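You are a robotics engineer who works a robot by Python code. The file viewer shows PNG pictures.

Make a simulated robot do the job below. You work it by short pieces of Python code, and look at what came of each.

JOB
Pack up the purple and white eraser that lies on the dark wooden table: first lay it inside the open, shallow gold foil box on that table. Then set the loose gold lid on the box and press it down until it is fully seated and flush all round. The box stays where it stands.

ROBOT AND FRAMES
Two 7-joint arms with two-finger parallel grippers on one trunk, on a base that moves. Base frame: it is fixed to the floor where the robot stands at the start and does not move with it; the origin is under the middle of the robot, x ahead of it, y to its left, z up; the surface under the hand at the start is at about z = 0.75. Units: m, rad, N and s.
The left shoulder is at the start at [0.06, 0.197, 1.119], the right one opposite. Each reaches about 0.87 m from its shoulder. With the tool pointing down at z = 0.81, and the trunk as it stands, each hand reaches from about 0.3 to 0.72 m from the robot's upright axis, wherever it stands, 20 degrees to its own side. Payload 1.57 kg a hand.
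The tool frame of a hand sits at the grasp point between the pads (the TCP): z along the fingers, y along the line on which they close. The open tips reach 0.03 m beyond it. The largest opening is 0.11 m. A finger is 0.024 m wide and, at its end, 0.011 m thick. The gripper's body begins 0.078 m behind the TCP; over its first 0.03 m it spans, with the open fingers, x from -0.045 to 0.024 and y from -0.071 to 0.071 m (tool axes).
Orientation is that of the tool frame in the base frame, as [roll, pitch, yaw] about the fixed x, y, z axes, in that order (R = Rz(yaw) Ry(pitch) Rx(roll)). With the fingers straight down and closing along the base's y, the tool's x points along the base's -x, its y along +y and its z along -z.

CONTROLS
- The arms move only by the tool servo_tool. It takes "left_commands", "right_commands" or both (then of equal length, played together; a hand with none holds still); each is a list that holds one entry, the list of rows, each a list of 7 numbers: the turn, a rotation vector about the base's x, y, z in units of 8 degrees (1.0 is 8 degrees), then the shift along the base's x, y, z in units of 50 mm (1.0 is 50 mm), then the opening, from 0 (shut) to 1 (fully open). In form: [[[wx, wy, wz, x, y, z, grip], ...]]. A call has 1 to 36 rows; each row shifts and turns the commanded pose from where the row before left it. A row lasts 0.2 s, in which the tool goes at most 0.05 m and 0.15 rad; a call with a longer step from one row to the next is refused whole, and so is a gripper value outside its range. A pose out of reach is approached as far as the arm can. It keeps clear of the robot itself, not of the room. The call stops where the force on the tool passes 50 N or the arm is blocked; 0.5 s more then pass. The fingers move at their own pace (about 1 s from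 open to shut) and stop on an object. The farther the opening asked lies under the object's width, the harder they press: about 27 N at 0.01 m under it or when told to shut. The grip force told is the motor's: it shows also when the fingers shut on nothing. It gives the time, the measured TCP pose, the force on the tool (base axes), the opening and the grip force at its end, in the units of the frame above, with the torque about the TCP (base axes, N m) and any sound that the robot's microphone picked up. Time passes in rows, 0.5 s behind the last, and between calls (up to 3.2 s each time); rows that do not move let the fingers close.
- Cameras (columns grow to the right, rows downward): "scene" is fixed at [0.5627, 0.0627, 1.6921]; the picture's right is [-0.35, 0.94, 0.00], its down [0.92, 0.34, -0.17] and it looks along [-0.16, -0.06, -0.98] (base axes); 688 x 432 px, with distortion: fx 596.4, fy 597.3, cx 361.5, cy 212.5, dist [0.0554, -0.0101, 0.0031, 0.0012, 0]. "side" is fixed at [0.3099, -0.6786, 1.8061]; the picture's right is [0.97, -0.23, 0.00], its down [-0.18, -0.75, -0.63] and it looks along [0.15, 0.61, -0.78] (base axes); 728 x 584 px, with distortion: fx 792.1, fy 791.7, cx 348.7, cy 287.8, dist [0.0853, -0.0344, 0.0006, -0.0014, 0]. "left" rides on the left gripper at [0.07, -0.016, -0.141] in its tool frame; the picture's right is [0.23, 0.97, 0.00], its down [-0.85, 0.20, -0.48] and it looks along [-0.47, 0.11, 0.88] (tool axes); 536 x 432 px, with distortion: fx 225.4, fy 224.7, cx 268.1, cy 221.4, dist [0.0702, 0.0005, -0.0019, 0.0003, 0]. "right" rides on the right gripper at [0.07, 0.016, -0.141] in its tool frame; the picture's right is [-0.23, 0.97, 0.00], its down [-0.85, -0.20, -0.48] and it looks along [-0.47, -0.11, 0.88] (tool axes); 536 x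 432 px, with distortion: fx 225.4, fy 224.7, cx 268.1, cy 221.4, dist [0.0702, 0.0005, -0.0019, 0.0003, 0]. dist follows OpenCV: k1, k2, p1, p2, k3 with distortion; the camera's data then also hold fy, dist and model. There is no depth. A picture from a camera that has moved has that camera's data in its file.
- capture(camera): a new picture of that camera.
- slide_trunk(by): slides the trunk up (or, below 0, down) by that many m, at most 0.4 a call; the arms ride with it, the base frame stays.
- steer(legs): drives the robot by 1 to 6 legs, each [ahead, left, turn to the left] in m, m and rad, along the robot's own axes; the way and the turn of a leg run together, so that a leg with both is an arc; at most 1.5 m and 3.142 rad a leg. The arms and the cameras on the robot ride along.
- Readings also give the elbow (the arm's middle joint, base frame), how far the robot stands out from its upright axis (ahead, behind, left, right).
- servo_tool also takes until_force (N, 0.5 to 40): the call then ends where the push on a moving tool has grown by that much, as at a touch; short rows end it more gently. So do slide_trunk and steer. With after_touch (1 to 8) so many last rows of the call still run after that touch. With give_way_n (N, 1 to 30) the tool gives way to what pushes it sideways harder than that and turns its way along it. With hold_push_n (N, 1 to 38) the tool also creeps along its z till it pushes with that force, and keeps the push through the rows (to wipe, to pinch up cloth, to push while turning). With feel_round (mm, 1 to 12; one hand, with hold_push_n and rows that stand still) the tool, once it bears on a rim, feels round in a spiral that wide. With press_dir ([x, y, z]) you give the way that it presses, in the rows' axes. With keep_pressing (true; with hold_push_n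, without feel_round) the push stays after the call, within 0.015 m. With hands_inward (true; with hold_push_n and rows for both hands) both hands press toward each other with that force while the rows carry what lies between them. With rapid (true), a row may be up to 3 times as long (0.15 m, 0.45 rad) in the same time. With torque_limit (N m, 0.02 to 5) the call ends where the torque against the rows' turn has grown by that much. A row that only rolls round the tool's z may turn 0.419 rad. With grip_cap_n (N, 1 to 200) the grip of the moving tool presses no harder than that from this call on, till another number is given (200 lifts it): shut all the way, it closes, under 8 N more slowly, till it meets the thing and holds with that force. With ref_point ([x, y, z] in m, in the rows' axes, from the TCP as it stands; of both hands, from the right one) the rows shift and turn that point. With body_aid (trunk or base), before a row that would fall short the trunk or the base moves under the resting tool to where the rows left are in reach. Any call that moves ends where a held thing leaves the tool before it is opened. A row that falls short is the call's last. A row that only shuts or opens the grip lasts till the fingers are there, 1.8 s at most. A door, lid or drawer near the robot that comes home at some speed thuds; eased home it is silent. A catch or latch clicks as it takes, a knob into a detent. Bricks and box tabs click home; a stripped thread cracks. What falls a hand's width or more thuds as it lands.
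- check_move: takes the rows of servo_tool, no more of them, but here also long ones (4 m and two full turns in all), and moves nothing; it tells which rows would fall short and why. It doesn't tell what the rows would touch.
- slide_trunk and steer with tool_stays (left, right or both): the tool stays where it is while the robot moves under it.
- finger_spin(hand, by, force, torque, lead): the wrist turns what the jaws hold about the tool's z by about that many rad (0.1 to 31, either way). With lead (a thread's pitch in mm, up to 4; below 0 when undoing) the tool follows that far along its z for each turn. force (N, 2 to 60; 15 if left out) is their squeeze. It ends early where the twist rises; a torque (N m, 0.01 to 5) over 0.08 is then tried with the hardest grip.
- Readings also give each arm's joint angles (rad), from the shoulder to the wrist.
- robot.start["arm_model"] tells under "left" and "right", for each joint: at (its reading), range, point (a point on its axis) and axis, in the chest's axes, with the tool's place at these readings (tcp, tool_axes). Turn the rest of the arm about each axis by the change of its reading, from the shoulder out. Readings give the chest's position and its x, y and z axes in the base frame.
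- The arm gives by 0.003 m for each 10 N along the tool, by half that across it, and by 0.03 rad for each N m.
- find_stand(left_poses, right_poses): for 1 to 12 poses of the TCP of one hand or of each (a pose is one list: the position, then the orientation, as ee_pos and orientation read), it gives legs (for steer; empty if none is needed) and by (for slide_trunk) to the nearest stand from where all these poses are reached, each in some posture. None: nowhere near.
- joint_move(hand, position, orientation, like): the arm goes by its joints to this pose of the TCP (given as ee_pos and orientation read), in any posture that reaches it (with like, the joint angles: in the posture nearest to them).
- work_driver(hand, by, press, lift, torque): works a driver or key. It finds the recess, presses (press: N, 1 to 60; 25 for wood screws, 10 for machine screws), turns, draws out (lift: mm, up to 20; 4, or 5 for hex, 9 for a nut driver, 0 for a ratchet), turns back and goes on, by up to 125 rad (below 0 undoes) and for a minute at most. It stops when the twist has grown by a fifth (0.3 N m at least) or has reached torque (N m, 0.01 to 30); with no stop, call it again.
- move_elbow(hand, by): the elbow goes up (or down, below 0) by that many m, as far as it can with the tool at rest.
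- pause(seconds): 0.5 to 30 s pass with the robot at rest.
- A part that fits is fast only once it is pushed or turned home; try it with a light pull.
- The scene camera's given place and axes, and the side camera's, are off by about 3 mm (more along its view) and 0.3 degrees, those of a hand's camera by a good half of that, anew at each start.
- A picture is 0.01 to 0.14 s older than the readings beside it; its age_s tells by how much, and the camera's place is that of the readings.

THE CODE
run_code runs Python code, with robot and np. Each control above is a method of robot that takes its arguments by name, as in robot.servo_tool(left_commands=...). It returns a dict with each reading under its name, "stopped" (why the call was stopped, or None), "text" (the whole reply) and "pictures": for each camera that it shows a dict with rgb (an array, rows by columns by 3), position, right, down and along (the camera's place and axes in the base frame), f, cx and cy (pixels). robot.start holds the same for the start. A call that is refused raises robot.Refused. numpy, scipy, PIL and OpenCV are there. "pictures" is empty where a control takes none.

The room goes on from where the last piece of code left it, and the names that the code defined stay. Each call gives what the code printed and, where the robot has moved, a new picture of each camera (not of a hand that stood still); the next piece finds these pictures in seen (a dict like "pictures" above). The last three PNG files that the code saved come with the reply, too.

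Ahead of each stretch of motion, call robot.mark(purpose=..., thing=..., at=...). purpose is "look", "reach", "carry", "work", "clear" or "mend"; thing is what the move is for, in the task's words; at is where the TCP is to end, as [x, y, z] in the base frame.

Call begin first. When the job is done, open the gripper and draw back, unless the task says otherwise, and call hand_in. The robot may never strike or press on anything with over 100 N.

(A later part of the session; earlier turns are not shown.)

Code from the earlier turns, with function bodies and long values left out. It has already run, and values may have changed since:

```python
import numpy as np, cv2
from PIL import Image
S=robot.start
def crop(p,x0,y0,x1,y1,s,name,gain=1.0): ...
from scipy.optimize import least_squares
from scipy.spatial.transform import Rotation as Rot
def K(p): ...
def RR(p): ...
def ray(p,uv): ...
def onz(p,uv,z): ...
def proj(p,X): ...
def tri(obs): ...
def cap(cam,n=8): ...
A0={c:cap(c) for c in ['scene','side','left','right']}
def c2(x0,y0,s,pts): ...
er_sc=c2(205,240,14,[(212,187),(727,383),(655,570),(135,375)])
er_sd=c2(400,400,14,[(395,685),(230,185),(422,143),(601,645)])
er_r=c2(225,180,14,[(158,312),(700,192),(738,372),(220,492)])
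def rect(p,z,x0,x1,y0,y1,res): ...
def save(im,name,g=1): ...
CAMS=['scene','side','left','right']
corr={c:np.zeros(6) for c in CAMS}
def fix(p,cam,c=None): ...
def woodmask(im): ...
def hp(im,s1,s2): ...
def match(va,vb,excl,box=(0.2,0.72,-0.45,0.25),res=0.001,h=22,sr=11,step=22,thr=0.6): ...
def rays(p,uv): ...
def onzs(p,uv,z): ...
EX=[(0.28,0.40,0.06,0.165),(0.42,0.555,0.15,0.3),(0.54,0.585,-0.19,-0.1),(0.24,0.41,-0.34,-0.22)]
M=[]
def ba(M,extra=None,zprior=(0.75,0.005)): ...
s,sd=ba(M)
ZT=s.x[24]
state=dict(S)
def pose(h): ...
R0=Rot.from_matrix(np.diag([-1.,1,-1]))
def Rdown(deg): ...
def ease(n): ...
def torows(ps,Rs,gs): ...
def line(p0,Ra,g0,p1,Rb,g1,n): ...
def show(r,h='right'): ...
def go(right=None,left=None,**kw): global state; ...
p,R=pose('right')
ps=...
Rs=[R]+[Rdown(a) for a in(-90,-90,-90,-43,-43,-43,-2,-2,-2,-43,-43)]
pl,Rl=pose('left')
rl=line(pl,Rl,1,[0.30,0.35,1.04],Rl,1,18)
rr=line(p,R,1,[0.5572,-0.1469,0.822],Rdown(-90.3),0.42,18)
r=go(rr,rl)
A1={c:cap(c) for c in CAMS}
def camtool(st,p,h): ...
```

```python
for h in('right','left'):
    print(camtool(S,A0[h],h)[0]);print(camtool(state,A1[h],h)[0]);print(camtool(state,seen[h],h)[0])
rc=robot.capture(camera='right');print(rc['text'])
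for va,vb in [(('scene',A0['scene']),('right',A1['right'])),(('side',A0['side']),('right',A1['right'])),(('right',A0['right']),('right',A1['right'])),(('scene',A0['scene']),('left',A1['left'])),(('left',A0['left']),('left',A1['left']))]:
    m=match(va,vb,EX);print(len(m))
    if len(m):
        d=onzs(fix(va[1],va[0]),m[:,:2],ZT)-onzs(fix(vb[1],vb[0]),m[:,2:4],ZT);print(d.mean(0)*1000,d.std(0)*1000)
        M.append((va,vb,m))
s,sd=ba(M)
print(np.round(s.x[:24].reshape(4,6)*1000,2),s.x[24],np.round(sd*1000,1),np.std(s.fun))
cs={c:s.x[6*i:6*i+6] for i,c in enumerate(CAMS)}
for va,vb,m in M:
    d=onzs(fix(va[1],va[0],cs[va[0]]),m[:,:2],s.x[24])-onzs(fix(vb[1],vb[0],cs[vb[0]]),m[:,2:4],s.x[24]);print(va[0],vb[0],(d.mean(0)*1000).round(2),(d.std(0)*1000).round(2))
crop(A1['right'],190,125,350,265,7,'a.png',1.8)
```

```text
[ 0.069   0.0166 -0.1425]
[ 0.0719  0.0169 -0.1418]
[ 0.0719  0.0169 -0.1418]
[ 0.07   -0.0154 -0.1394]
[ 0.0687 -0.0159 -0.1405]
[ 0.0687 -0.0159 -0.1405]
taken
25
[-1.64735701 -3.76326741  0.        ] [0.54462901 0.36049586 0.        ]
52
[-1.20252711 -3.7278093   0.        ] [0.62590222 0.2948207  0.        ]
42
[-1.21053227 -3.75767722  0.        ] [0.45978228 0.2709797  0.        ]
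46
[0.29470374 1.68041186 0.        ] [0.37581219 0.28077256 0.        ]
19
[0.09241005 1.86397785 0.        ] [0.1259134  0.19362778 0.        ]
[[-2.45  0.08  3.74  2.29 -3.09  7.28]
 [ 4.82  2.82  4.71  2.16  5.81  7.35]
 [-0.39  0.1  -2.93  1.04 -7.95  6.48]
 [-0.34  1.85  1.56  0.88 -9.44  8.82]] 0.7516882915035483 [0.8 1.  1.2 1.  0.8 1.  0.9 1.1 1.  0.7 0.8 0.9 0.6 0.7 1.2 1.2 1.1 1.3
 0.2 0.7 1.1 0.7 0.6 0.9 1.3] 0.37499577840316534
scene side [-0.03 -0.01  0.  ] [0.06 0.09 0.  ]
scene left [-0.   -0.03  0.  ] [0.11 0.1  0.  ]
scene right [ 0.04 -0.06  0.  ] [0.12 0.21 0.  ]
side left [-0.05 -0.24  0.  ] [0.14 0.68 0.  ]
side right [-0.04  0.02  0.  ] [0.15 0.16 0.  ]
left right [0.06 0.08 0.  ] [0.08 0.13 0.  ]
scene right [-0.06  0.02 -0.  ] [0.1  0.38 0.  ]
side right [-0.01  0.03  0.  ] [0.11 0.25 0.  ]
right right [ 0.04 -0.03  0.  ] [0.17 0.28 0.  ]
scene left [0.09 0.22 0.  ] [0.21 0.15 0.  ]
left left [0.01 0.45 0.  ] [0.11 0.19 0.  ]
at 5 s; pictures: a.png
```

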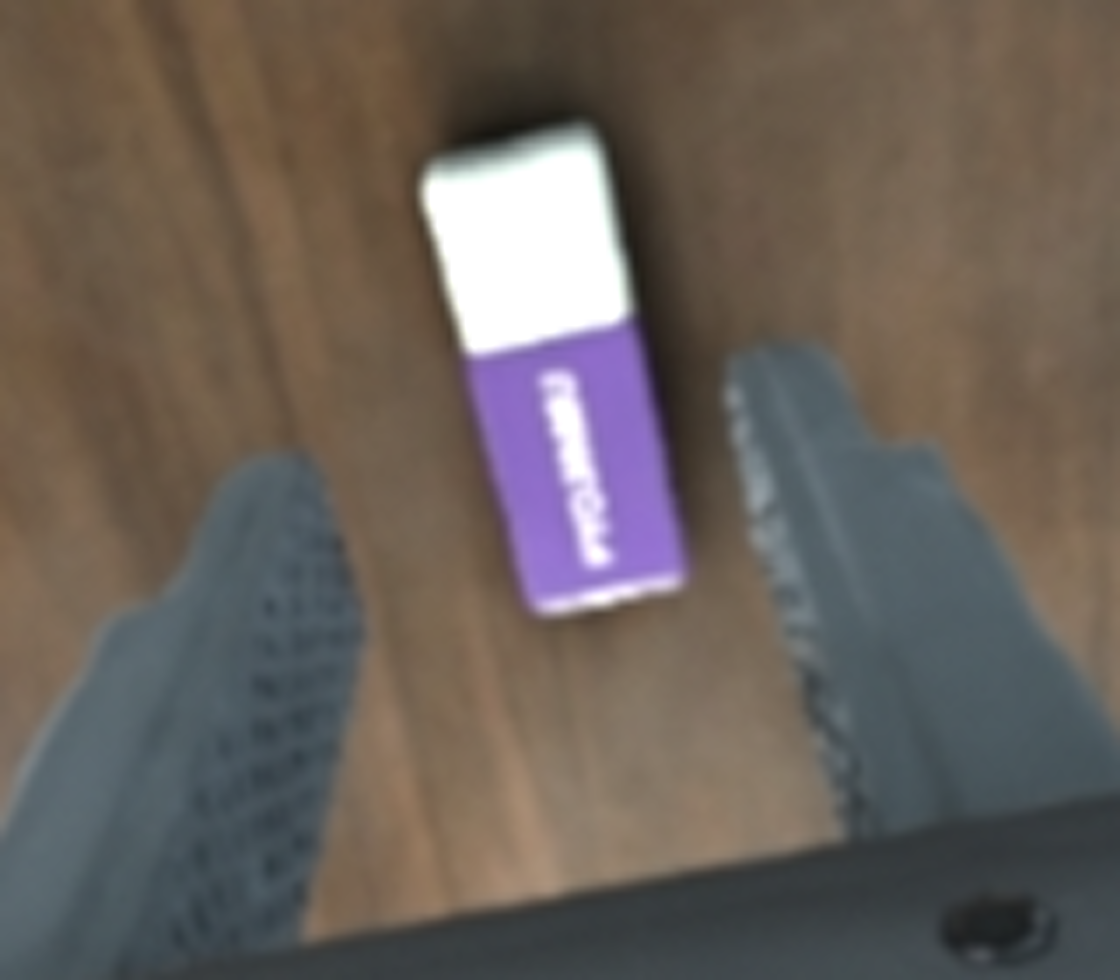

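```python
V={'scene':('scene',A0['scene']),'side':('side',A0['side']),'l0':('left',A0['left']),'r0':('right',A0['right']),'l1':('left',A1['left']),'r1':('right',A1['right'])}
ST={'l0':dict(S),'r0':dict(S),'l1':dict(state),'r1':dict(state)}
vn={k:np.zeros(6) for k in V if k not in('scene','side')}
def name(v): return [k for k in V if V[k][1] is v[1]][0]
MM=[(name(a),name(b),m) for a,b,m in M]
def view(k,cs=None,vs=None):
    cs=corr if cs is None else cs;vs=vn if vs is None else vs
    cam,p=V[k];return fix(p,cam,cs[cam]+vs.get(k,0))
CT={'right':np.array([0.07,0.016,-0.141]),'left':np.array([0.07,-0.016,-0.141])}
def ba2(extra=None,e0=(),zprior=(0.75,0.004)):
    global ZT
    ks=list(vn);n=25+6*len(ks)
    def un(x): return {c:x[6*i:6*i+6] for i,c in enumerate(CAMS)},x[24],{k:x[25+6*i:31+6*i] for i,k in enumerate(ks)}
    def f(x):
        cs,z,vs=un(x);r=[];W={k:view(k,cs,vs) for k in V}
        for a,b,m in MM:
            d=onzs(W[a],m[:,:2],z)-onzs(W[b],m[:,2:4],z)
            r.append((d[:,:2]/np.array([0.0003,0.0005])).ravel())
        for c in CAMS:
            r.append(cs[c]/(np.array([.0025,.0025,.005,.0045,.0045,.0045])*(1 if c in('scene','side') else 0.55)))
        for k in ks:
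            r.append(vs[k]/np.array([.0009]*3+[.002]*3))
            cam,p=V[k];st=ST[k]
            c2_=np.array(st[cam+'_ee_pos'])+Rot.from_euler('xyz',st[cam+'_orientation']).apply(CT[cam])
            r.append((fix(p,cam,vs[k])['position']-c2_)/0.001)
        r.append([(z-zprior[0])/zprior[1]])
        if extra: r.append(extra(W,z,x[n:],cs,vs))
        return np.concatenate(r)
    x0=np.r_[np.concatenate([corr[c] for c in CAMS]),ZT,np.concatenate([vn[k] for k in ks]),e0]
    s=least_squares(f,x0,x_scale=0.001,loss='soft_l1',f_scale=2.5)
    sd=np.sqrt(np.diag(np.linalg.inv(s.jac.T@s.jac)))
    cs,ZT,vs=un(s.x);corr.update(cs);vn.update(vs)
    print('ZT',round(ZT,4),round(sd[24],4))
    for c in CAMS: print(c,(corr[c]*1000).round(1))
    for k in ks: print(k,(vn[k]*1000).round(1))
    return s.x[n:],sd[n:]
ba2()
er_r1=c2(190,125,7,[(535,617),(420,180),(603,140),(688,585)])
E=[]
for a,b,c,d in zip(er_sc,er_sd,er_r,er_r1):
    X,res=tri([(view('scene'),a),(view('side'),b),(view('r0'),c),(view('r1'),d)]);print(X.round(4),res);E.append(X)
print(np.mean(E,0))
def tcp_of(k):
    cam,p=V[k];q=fix(p,cam,vn[k]);R_=Rot.from_euler('xyz',ST[k][cam+'_orientation'])
    return q['position']-R_.apply(CT[cam])
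print(tcp_of('r0'),tcp_of('r1'))
# finger overlay
def overlay(p,polys,box,s,name,g=1.6):
    x0,y0,x1,y1=box
    im=cv2.resize(np.clip(p['rgb'][y0:y1,x0:x1]*g,0,255).astype(np.uint8),None,fx=s,fy=s,interpolation=cv2.INTER_CUBIC)
    for pts,col in polys:
        pts=np.array(pts);pp=np.concatenate([np.linspace(pts[i],pts[(i+1)%len(pts)],10) for i in range(len(pts))])
        uv=(proj(p,pp)-[x0,y0]+.5)*s-.5
        cv2.polylines(im,[np.round(uv*16).astype(np.int32)],True,col,1,cv2.LINE_AA,4)
    Image.fromarray(im).save(name)
t=tcp_of('r1');R_=pose('right')[1];w=state['right_gripper_width']/2
polys=[([t+R_.apply([x,sg*w,z]) for x,z in[(.012,.03),(-.012,.03),(-.012,0),(.012,0)]],(255,0,0)) for sg in(1,-1)]
polys+=[([t+R_.apply([.012,sg*(w+y),z]) for y,z in[(0,.03),(.011,.03),(.011,0.015),(0,0.015)]],(0,255,0)) for sg in(1,-1)]
overlay(view('r1'),polys,(190,125,350,265),7,'a.png',1.8)
```

```text
ZT 0.75 0.0017
scene [-1.5  0.5  3.5  2.6 -2.3 -1. ]
side [-0.2  3.7  3.2  2.2  0.8  1. ]
left [ 1.   2.1  0.5  0.5 -2.5 -0.2]
right [ 0.5  1.8  2.  -0.3 -3.1  1.6]
l0 [ 0.1  0.3 -1.  -0.7 -0.2  0.7]
r0 [-0.  -0.5 -0.1  0.7 -0.2  0.9]
l1 [-0.   0.1 -0.2  1.1 -1.3 -0.8]
r1 [-0.4  0.9  1.5 -1.  -1.7  0.1]
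[ 0.5478 -0.1772  0.7623] [array([-0.09,  0.07]), array([0.04, 0.19]), array([0.3 , 0.12]), array([-0.4 ,  0.19])]
[ 0.5482 -0.1155  0.7603] [array([0.23, 0.13]), array([-0.29, -0.03]), array([-0.52,  0.32]), array([-0.05, -0.46])]
[ 0.5704 -0.1156  0.7607] [array([-0.18,  0.3 ]), array([ 0.25, -0.08]), array([-0.4 ,  0.06]), array([-1.15, -0.66])]
[ 0.5702 -0.1772  0.7625] [array([-0.24,  0.27]), array([ 0.15, -0.3 ]), array([-0.11, -0.46]), array([-0.09,  0.14])]
[ 0.55916011 -0.14638134  0.76144125]
[ 0.48530329 -0.11190967  0.95310976] [ 0.55605061 -0.14765559  0.82330845]
at 5 s; pictures: a.png
```

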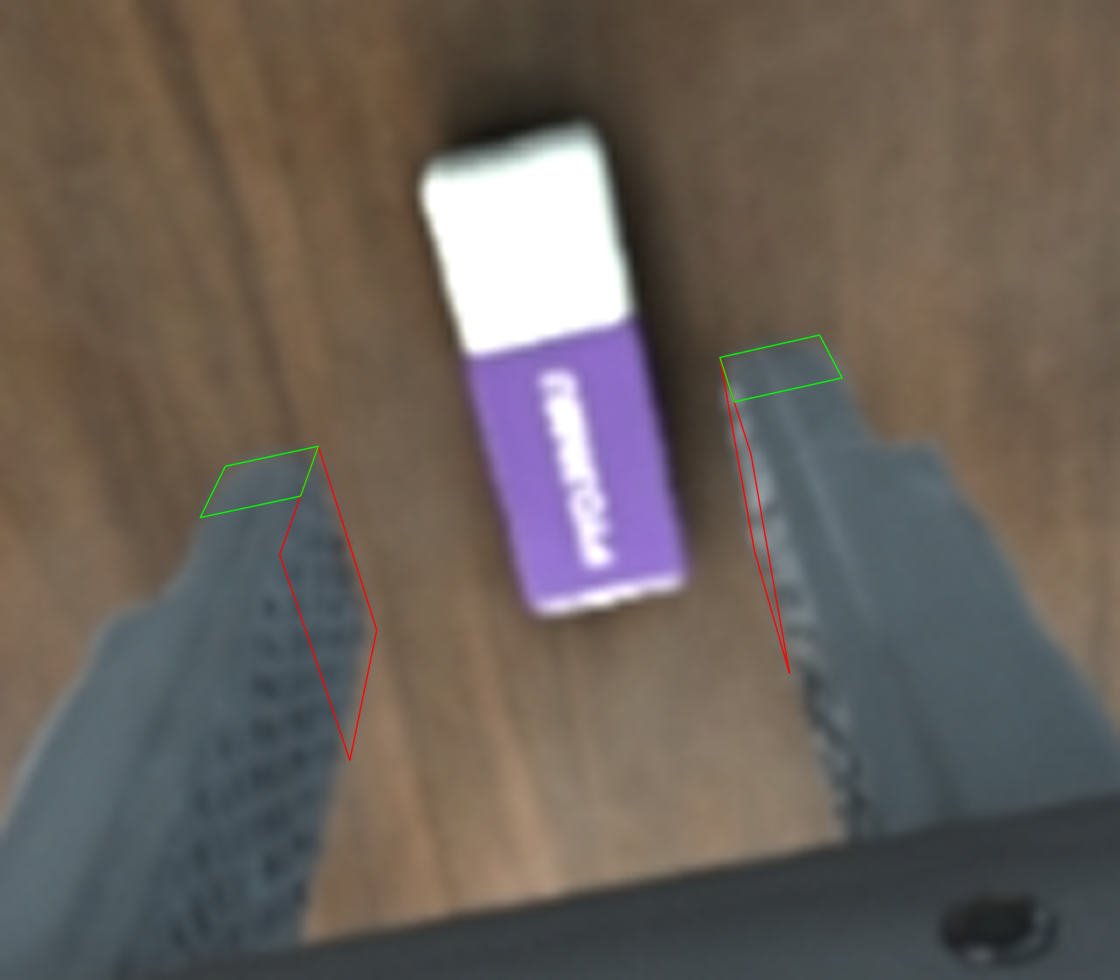

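```python
robot.mark(purpose="reach",thing="purple and white eraser",at=[0.5592,-0.1464,0.783])
R_=pose('right')[1]
rows=line(tcp_of('r1'),R_,0.42,[0.5592,-0.1464,0.783],R_,0.38,6)+[[0,0,0,0,0,0,0.0]]*2
r=go(rows,grip_cap_n=16)
A2={c:cap(c) for c in ['right']}
crop(A2['right'],190,125,350,295,6,'a.png',1.8)
```

```text
{'stopped': None, 't': 8.1, 'right_ee_pos': [0.5596, -0.1462, 0.7836], 'right_orientation': [-3.139, 0.004, 1.566], 'right_ft_force': [0.8, 0.3, 0.1], 'right_mean force': [0.63, -0.2, 0.09], 'right_wrist_torque': [-0.01, 0.02, -0.02], 'right_gripper_width': 0.0, 'right_grasp_force': 20.8, 'right_joint angles': [-0.319, 1.054, -0.326, 1.463, 0.445, 0.7, 1.377], 'right_elbow': [0.3358, -0.1172, 1.2447], "right joints allow a turn about the tool's z of": [1.222, -5.411]}
  | right joints allow a turn about the tool's z of: [1.222, -5.411]
at 8 s; pictures: scene, right, side, a.png
```

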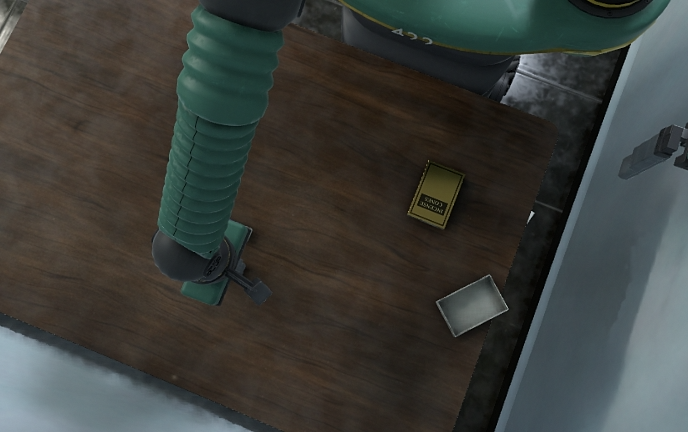

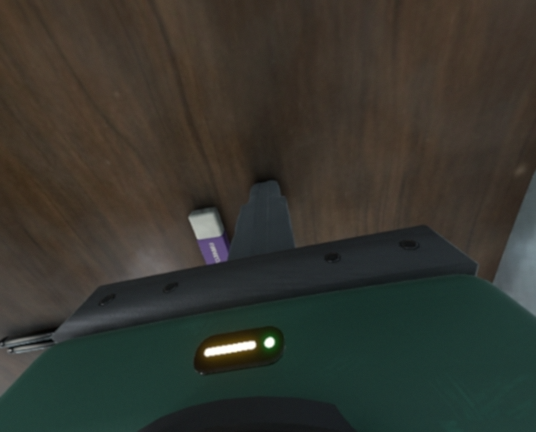

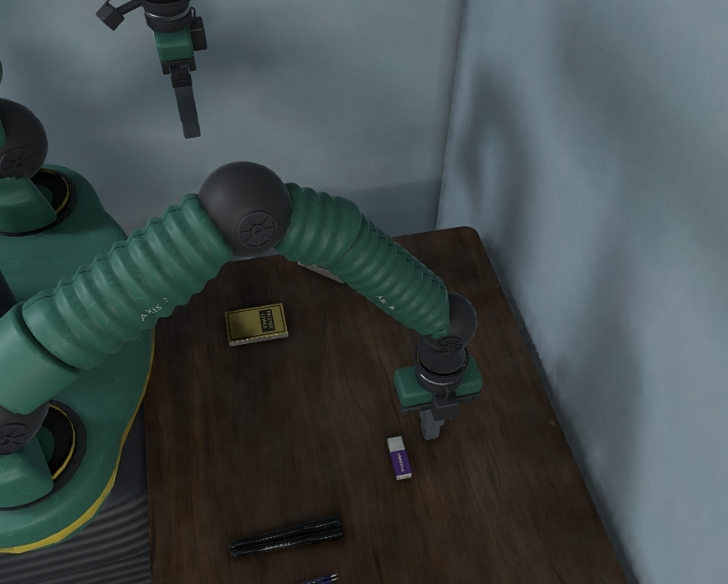

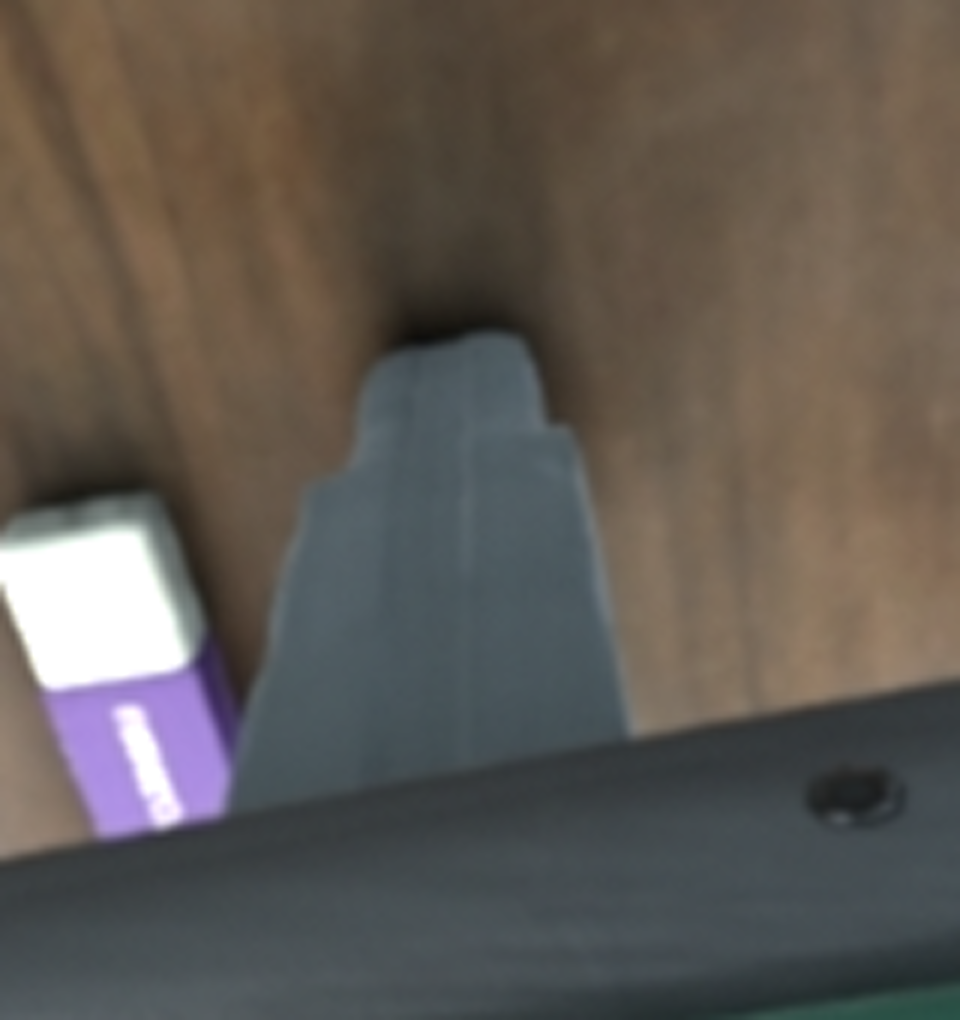

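```python
print(r['text'])
A2.update({c:cap(c) for c in ['scene','side','left']})
def addview(k,cam,p,refs,ex,**kw):
    V[k]=(cam,p);ST[k]=dict(state);vn[k]=np.zeros(6)
    for a in refs:
        m=match(V[a],V[k],ex,**kw);print(a,len(m),end='; ')
        if len(m): MM.append((a,k,m))
addview('r2','right',A2['right'],['scene','side','r0','r1'],EX+[(0.48,0.54,-0.23,-0.14)])
ba2();print(tcp_of('r2'))
crop(A2['side'],370,400,460,490,11,'a.png',1.8)
d=np.abs(A2['side']['rgb']-A0['side']['rgb']);save(d,'b.png',4)
```

```text
t: 8.1
left_ee_pos: [0.2978, 0.3489, 1.0415]
left_orientation: [-3.141, -0.002, -3.14]
left_ft_force: [-0.5, 0.3, 0.7]
left_mean force: [0.15, 0.02, -0.1]
left_wrist_torque: [0.03, 0.02, 0.04]
left_gripper_width: 0.11
left_grasp_force: 0.0
left_joint angles: [0.431, -0.098, -0.133, 2.271, -0.016, 0.967, -0.553]
left_elbow: [0.0624, 0.205, 1.4332]
right_ee_pos: [0.5596, -0.1462, 0.7836]
right_orientation: [-3.139, 0.004, 1.566]
right_ft_force: [0.8, 0.3, 0.1]
right_mean force: [0.63, -0.2, 0.09]
right_wrist_torque: [-0.01, 0.02, -0.02]
right_gripper_width: 0.0
right_grasp_force: 20.8
right_joint angles: [-0.319, 1.054, -0.326, 1.463, 0.445, 0.7, 1.377]
right_elbow: [0.3358, -0.1172, 1.2447]
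right joints allow a turn about the tool's z of: [1.222, -5.411]
trunk travel left (down, up): [-0.614, 0.376]
robot x, y, heading: [0.0003, -0.0013, -0.005]
stands out: [0.616, 0.29, 0.42, 0.281]
chest position: [0.0018, 0.0009, 1.1177]
chest axes: [[1.0, 0.0, -0.002], [0.0, 1.0, -0.0007], [0.002, 0.0007, 1.0]]
scene 15; side 25; r0 23; r1 27; ZT 0.75 0.0017
scene [-1.4  0.8  3.6  2.6 -2.3 -0.8]
side [0.  3.6 3.6 2.2 0.9 1.1]
left [ 1.1  2.2  0.7  0.5 -2.5 -0.1]
right [ 0.7  1.9  2.2 -0.5 -3.5  1.4]
l0 [ 0.1  0.3 -1.  -0.7 -0.2  0.7]
r0 [-0.  -0.5 -0.1  0.9  0.   1.2]
l1 [-0.   0.1 -0.1  1.1 -1.3 -0.7]
r1 [-0.5  0.6  1.2 -1.  -1.4  0.3]
r2 [-0.5  0.6  0.2 -0.3 -0.7 -0.6]
[ 0.56029411 -0.14646678  0.78332754]
at 8 s; pictures: a.png, b.png
```

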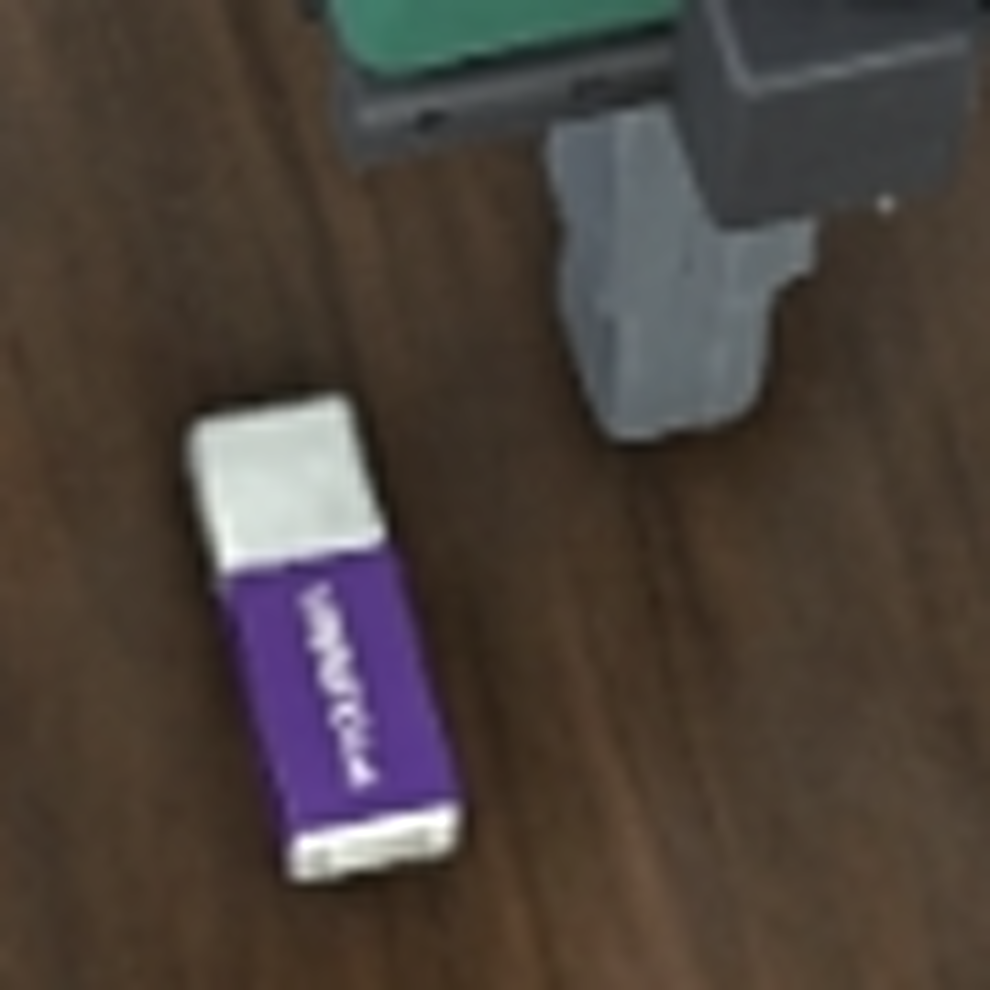

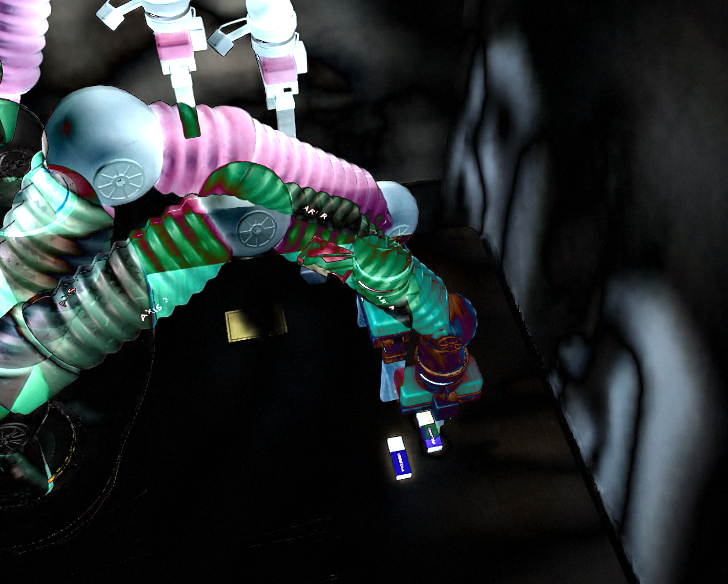

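```python
e_old=np.array([onz(view('side'),u,0.7614) for u in er_sd])
e_new=np.array([onz(view('side'),u,0.7614) for u in c2(370,400,11,[(291,833),(188,425),(347,394),(464,803)])])
def ca(e):
    a=(e[1]+e[2]-e[0]-e[3])/2;return e.mean(0).round(4),np.degrees(np.arctan2(a[1],a[0])),np.linalg.norm(a)
print(ca(e_old),ca(e_new));print(e_new)
print([onz(view('r2'),u,0.7614).round(4) for u in c2(190,125,6,[(0,545),(143,520),(48,690),(186,668),(97,835),(228,790)])])
```

```text
(array([ 0.5593, -0.1462,  0.7614]), np.float64(90.01795781858029), np.float64(0.06063654591044563)) (array([ 0.5047, -0.1766,  0.7614]), np.float64(88.09622489124774), np.float64(0.05950568588730286))
[[ 0.49228092 -0.20571684  0.7614    ]
 [ 0.49474844 -0.14658062  0.7614    ]
 [ 0.51654014 -0.14707297  0.7614    ]
 [ 0.51505399 -0.20688243  0.7614    ]]
[array([ 0.4971, -0.1456,  0.7614]), array([ 0.5168, -0.1463,  0.7614]), array([ 0.4946, -0.1688,  0.7614]), array([ 0.5147, -0.1697,  0.7614]), array([ 0.492 , -0.1951,  0.7614]), array([ 0.5138, -0.1915,  0.7614])]
at 8 s; pictures: none, as the robot has not moved
```

```python
from math import comb
def bez(cp,t):
    cp=np.array(cp,float);n=len(cp)-1
    return sum(comb(n,i)*((1-t)**(n-i)*t**i)[:,None]*cp[i] for i in range(n+1))
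def sm(x): x=np.clip(x,0,1);return x*x*(3-2*x)
def curve(cp,Ra,Rb,g0,g1,n,rw=(0,1),gw=(0,1),ret=False):
    t=np.linspace(0,1,600);B=bez(cp,t);L=np.r_[0,np.cumsum(np.linalg.norm(np.diff(B,axis=0),axis=1))];L/=L[-1]
    s=ease(n);ps=np.stack([np.interp(s,L,B[:,i]) for i in range(3)],1)
    u=np.linspace(0,1,n+1);rv=(Rb*Ra.inv()).as_rotvec()
    Rs=[Rot.from_rotvec(rv*a)*Ra for a in sm((u-rw[0])/(rw[1]-rw[0]))]
    gs=g0+(g1-g0)*sm((u-gw[0])/(gw[1]-gw[0]))
    if ret: print(np.c_[ps,gs].round(4))
    return torows(ps,Rs,gs)
a=tcp_of('r2');b=np.array([0.5047,-0.1767,0.7828])
robot.mark(purpose="mend",thing="purple and white eraser",at=list(b))
up=np.array([0,0,1.])
rows=curve([a,a+up*.035,a+up*.055,b+up*.055,b+up*.035,b],pose('right')[1],Rdown(-92.3),0,0.42,13,rw=(.2,.7),gw=(.1,.6),ret=True)
r=go(rows)
A3={c:cap(c) for c in ['right']}
crop(A3['right'],190,125,350,265,7,'a.png',1.8)
```

```text
[[ 0.5603 -0.1465  0.7833  0.    ]
 [ 0.5603 -0.1465  0.7852  0.    ]
 [ 0.5603 -0.1465  0.7906  0.0136]
 [ 0.5598 -0.1467  0.7993  0.0712]
 [ 0.5576 -0.1479  0.8105  0.1572]
 [ 0.5508 -0.1516  0.8215  0.2533]
 [ 0.5391 -0.158   0.8277  0.3412]
 [ 0.5257 -0.1653  0.8275  0.4025]
 [ 0.5141 -0.1716  0.821   0.42  ]
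 [ 0.5074 -0.1752  0.81    0.42  ]
 [ 0.5052 -0.1764  0.7988  0.42  ]
 [ 0.5047 -0.1767  0.7901  0.42  ]
 [ 0.5047 -0.1767  0.7846  0.42  ]
 [ 0.5047 -0.1767  0.7828  0.42  ]]
{'stopped': None, 't': 11.0, 'right_ee_pos': [0.5039, -0.1763, 0.7822], 'right_orientation': [3.139, -0.004, 1.527], 'right_ft_force': [0.5, 0.1, 0.4], 'right_wrist_torque': [0.02, -0.03, 0.02], 'right_gripper_width': 0.0472, 'right_grasp_force': 0.1, 'right_joint angles': [-0.272, 0.929, -0.293, 1.756, 0.485, 0.525, 1.281], 'right_elbow': [0.3202, -0.1341, 1.2778], "right joints allow a turn about the tool's z of": [1.396, -5.411]}
  | right joints allow a turn about the tool's z of: [1.396, -5.411]
at 11 s; pictures: scene, right, side, a.png
```

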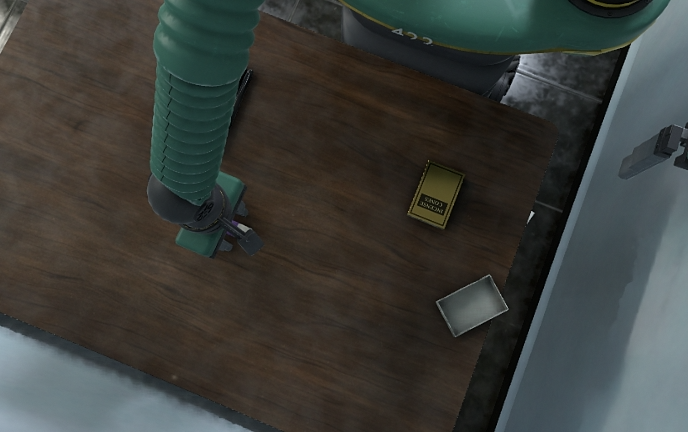

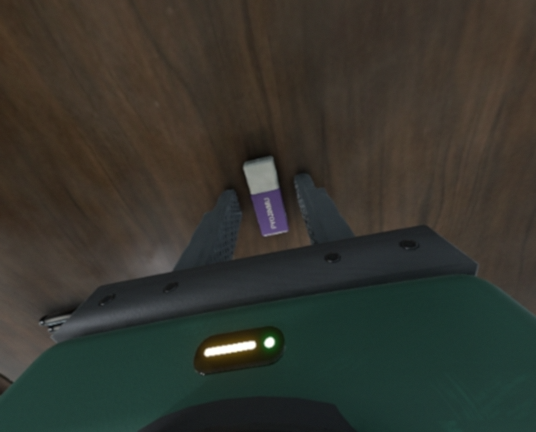

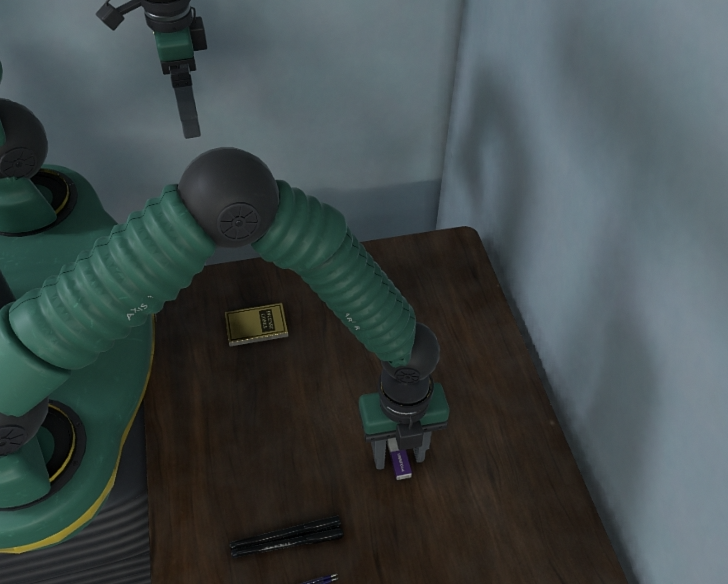

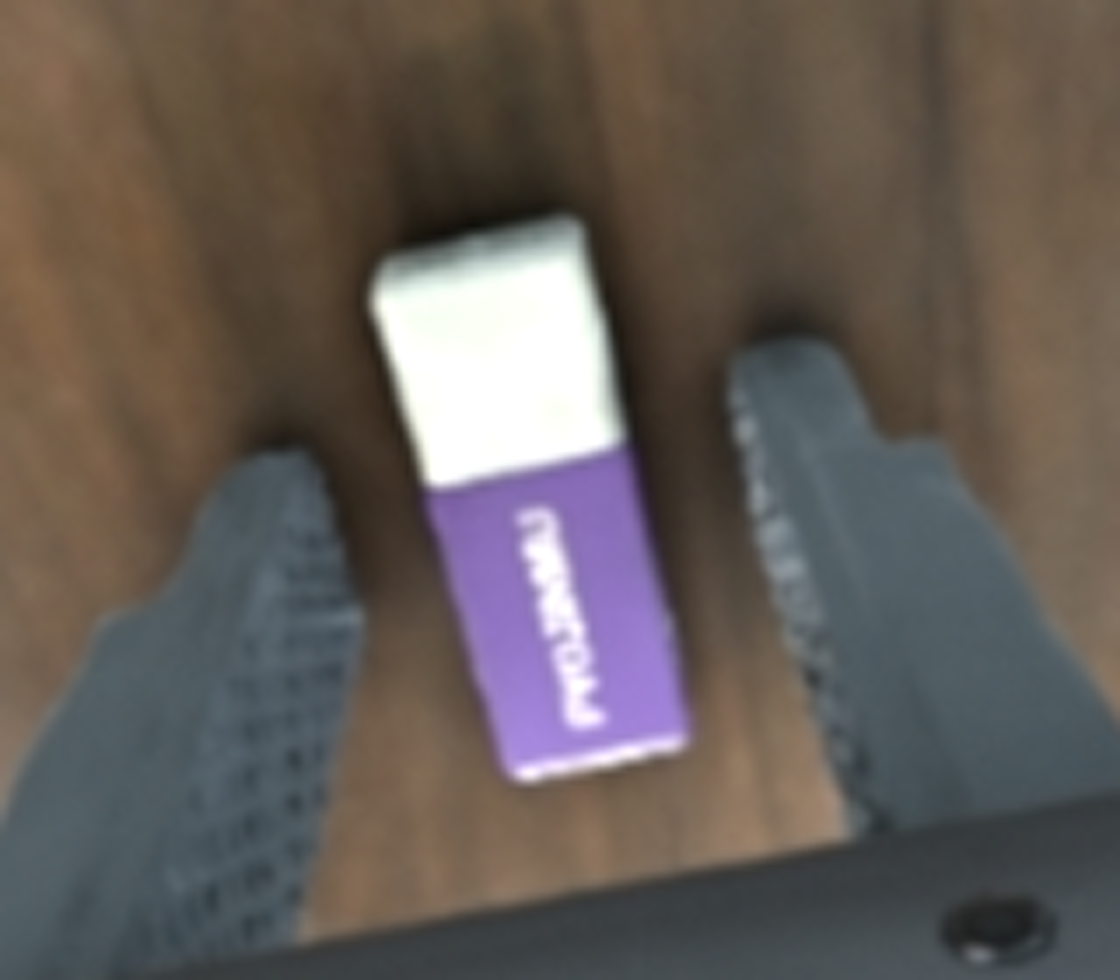

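```python
EX2=EX+[(0.48,0.53,-0.22,-0.135)]
addview('r3','right',A3['right'],['scene','side','r0','r1'],EX2)
robot.mark(purpose="reach",thing="purple and white eraser",at=list(b))
r=go([[0,0,0,0,0,0,0.1]]*3,grip_cap_n=14)
A4={c:cap(c) for c in ['right']}
crop(A4['right'],190,125,350,265,7,'a.png',1.8)
ba2();print(tcp_of('r3'))
crop(A1['scene'],425,265,520,345,11,'b.png',1.3)
crop(A1['side'],285,230,365,295,12,'c.png',1.8)
```

```text
scene 9; side 27; r0 25; r1 19; {'stopped': None, 't': 13.2, 'right_ee_pos': [0.5042, -0.1763, 0.7823], 'right_orientation': [3.137, -0.002, 1.527], 'right_ft_force': [0.8, 0.7, 0.5], 'right_mean force': [0.08, -0.12, 0.09], 'right_wrist_torque': [0.03, -0.04, -0.01], 'right_gripper_width': 0.0212, 'right_grasp_force': 12.8, 'right_joint angles': [-0.272, 0.927, -0.291, 1.758, 0.485, 0.522, 1.281], 'right_elbow': [0.3202, -0.1341, 1.2778], "right joints allow a turn about the tool's z of": [1.396, -5.411]}
  | right joints allow a turn about the tool's z of: [1.396, -5.411]
ZT 0.7498 0.0016
scene [-1.4  0.8  3.4  2.6 -2.2 -0.8]
side [0.1 3.7 3.1 2.2 0.9 1.1]
left [ 1.1  2.1  0.7  0.5 -2.5 -0.1]
right [ 0.6  1.9  2.1 -0.4 -3.4  1.7]
l0 [ 0.1  0.3 -1.  -0.7 -0.2  0.7]
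r0 [-0.  -0.6 -0.   1.   0.   1. ]
l1 [-0.   0.1 -0.2  1.1 -1.3 -0.7]
r1 [-0.3  0.6  1.5 -0.9 -1.5  0.1]
r2 [-0.3  0.6  0.5 -0.3 -0.8 -0.8]
r3 [-1.2 -0.  -0.9 -0.   0.3  0.8]
[ 0.50460185 -0.17653786  0.78261927]
at 13 s; pictures: scene, right, side, a.png, b.png, c.png
```

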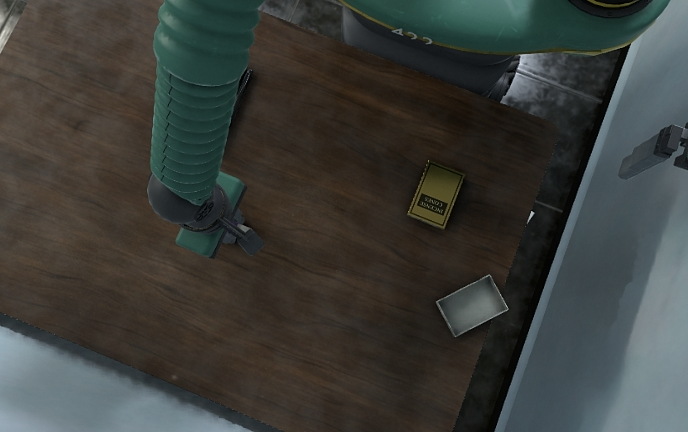

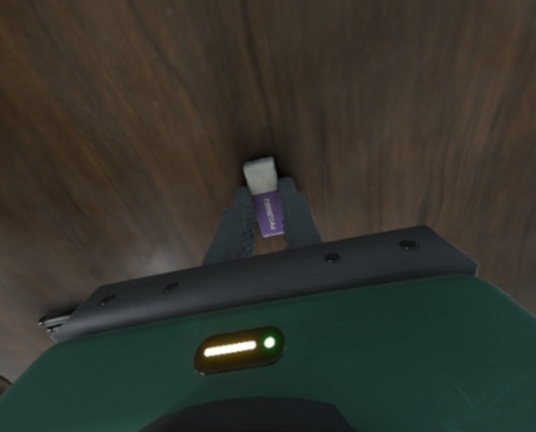

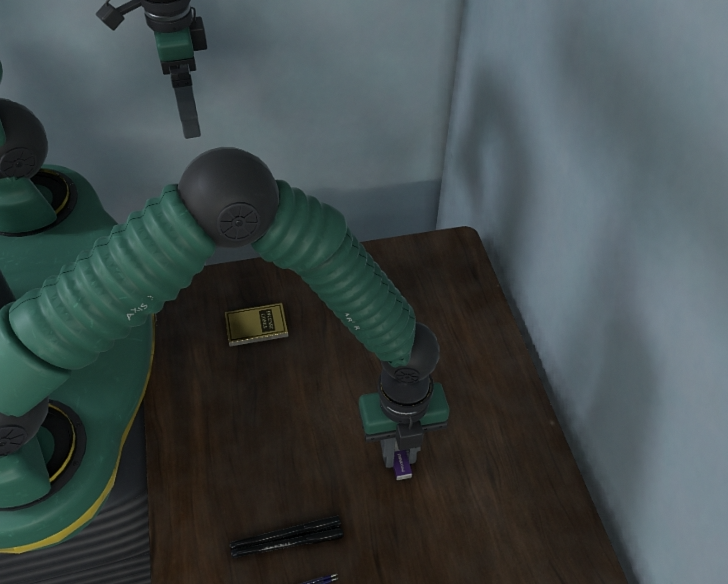

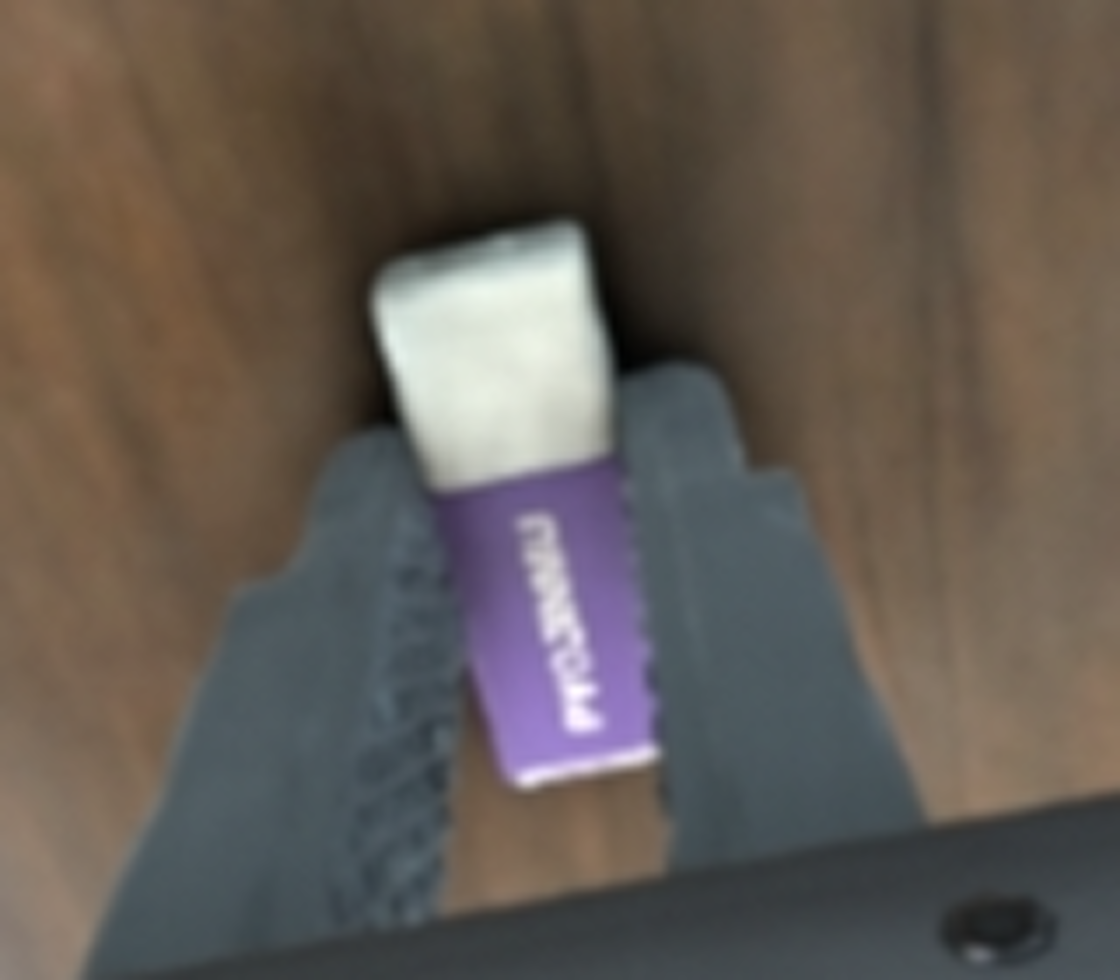

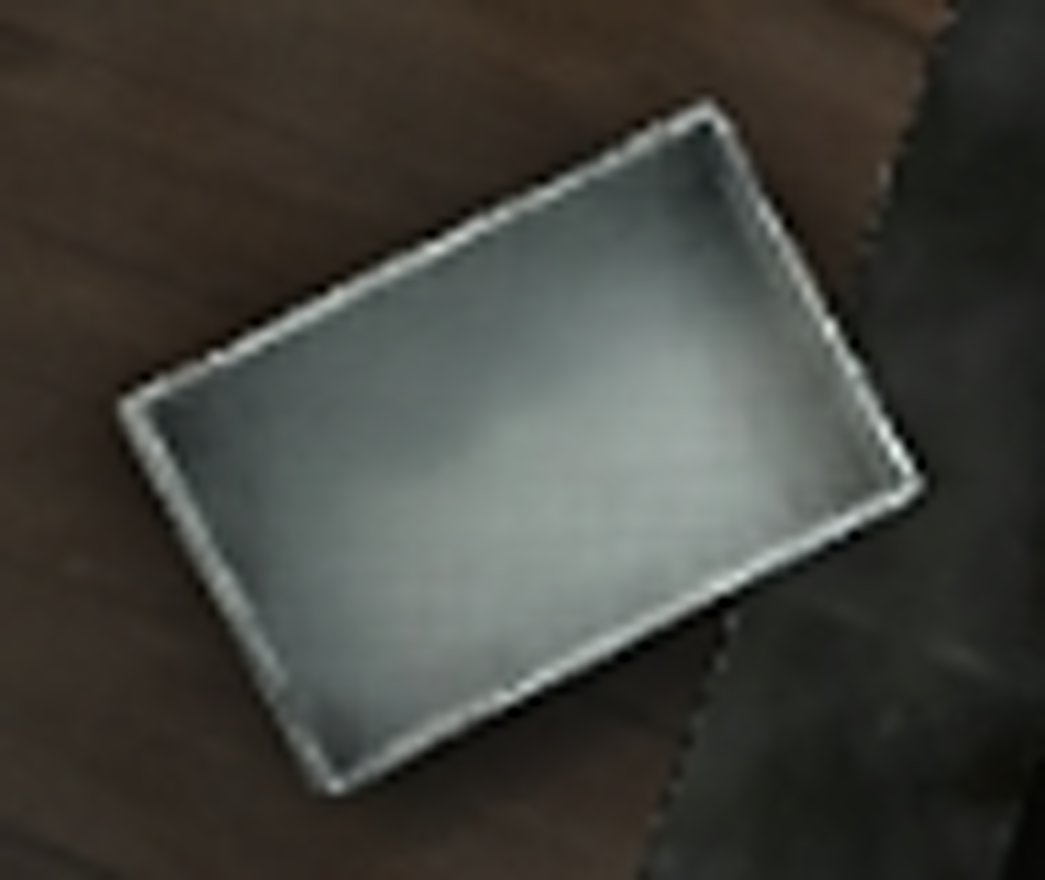

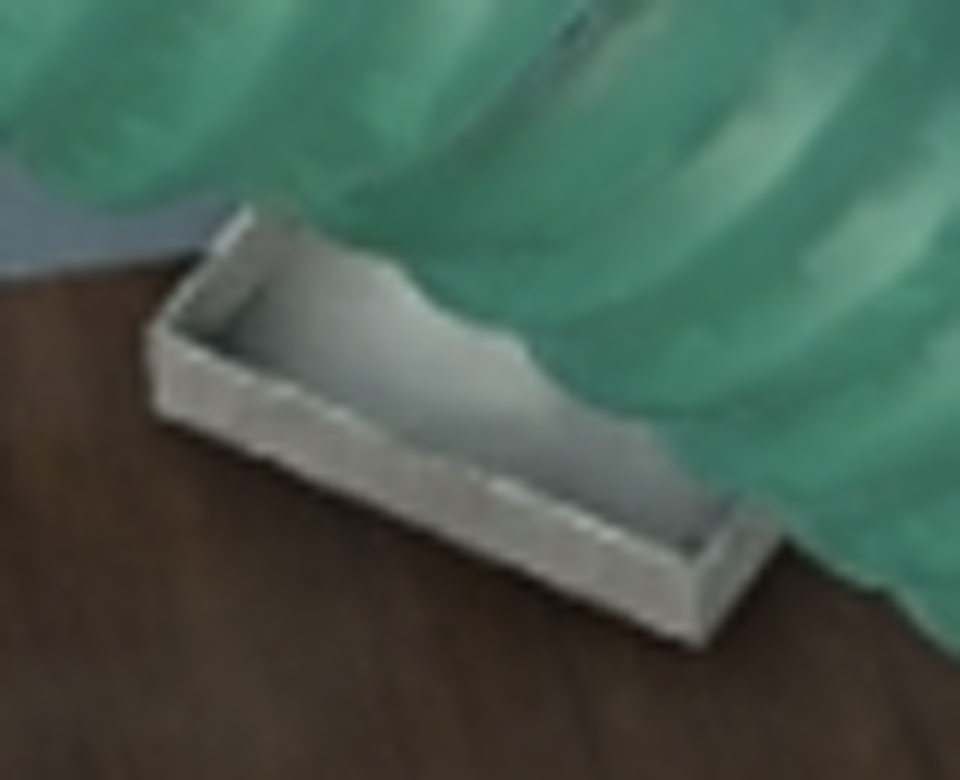

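```python
B=np.array([onz(view('scene'),u,0.7675) for u in c2(425,265,11,[(114,406),(711,96),(926,489),(330,799)])])
print(B.round(4),ca(B),np.linalg.norm(B[1]-B[2]))
bc,ang,_=ca(B)
a=tcp_of('r3');b=np.array([bc[0],bc[1],0.822])
robot.mark(purpose="carry",thing="purple and white eraser",at=[float(bc[0]),float(bc[1]),0.785])
rows=curve([a,a+up*.07,a+up*.10,b+up*.06,b+up*.04,b],Rdown(-92.4),Rdown(ang-180),0.1,0.1,22,rw=(.15,.85),ret=True)
r=go(rows)
A5={c:cap(c) for c in CAMS}
crop(A5['right'],170,95,370,275,5,'a.png',1.5)
```

```text
[[0.5028 0.1603 0.7675]
 [0.4334 0.2243 0.7675]
 [0.4743 0.2685 0.7675]
 [0.5425 0.2051 0.7675]] (array([0.4883, 0.2145, 0.7675]), np.float64(137.2074776814881), np.float64(0.09378707574518635)) 0.060206430212593
[[ 0.5046 -0.1765  0.7826  0.1   ]
 [ 0.5046 -0.1765  0.7849  0.1   ]
 [ 0.5046 -0.1765  0.7919  0.1   ]
 [ 0.5046 -0.1756  0.8033  0.1   ]
 [ 0.5044 -0.1713  0.8182  0.1   ]
 [ 0.5039 -0.1592  0.8334  0.1   ]
 [ 0.5031 -0.1395  0.8452  0.1   ]
 [ 0.502  -0.1148  0.8536  0.1   ]
 [ 0.5009 -0.0869  0.8598  0.1   ]
 [ 0.4996 -0.0566  0.8642  0.1   ]
 [ 0.4983 -0.0249  0.8673  0.1   ]
 [ 0.4969  0.0076  0.8691  0.1   ]
 [ 0.4956  0.0401  0.8699  0.1   ]
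 [ 0.4942  0.0719  0.8696  0.1   ]
 [ 0.493   0.1025  0.8684  0.1   ]
 [ 0.4918  0.131   0.8661  0.1   ]
 [ 0.4907  0.1569  0.8628  0.1   ]
 [ 0.4898  0.1795  0.858   0.1   ]
 [ 0.489   0.1978  0.8513  0.1   ]
 [ 0.4885  0.21    0.8418  0.1   ]
 [ 0.4883  0.2141  0.8312  0.1   ]
 [ 0.4883  0.2145  0.8243  0.1   ]
 [ 0.4883  0.2145  0.822   0.1   ]]
{'stopped': None, 't': 19.4, 'right_ee_pos': [0.4877, 0.2151, 0.8222], 'right_orientation': [3.134, -0.005, 2.396], 'right_ft_force': [-0.6, -0.3, -0.3], 'right_wrist_torque': [0.02, -0.02, -0.03], 'right_gripper_width': 0.0212, 'right_grasp_force': 12.8, 'right_joint angles': [-0.447, 1.358, 0.822, 0.874, -0.878, 1.176, 1.843], 'right_elbow': [0.3257, -0.0391, 1.1643], "right joints allow a turn about the tool's z of": [0.175, -4.887]}
  | right joints allow a turn about the tool's z of: [0.175, -4.887]
at 19 s; pictures: scene, right, side, a.png
```

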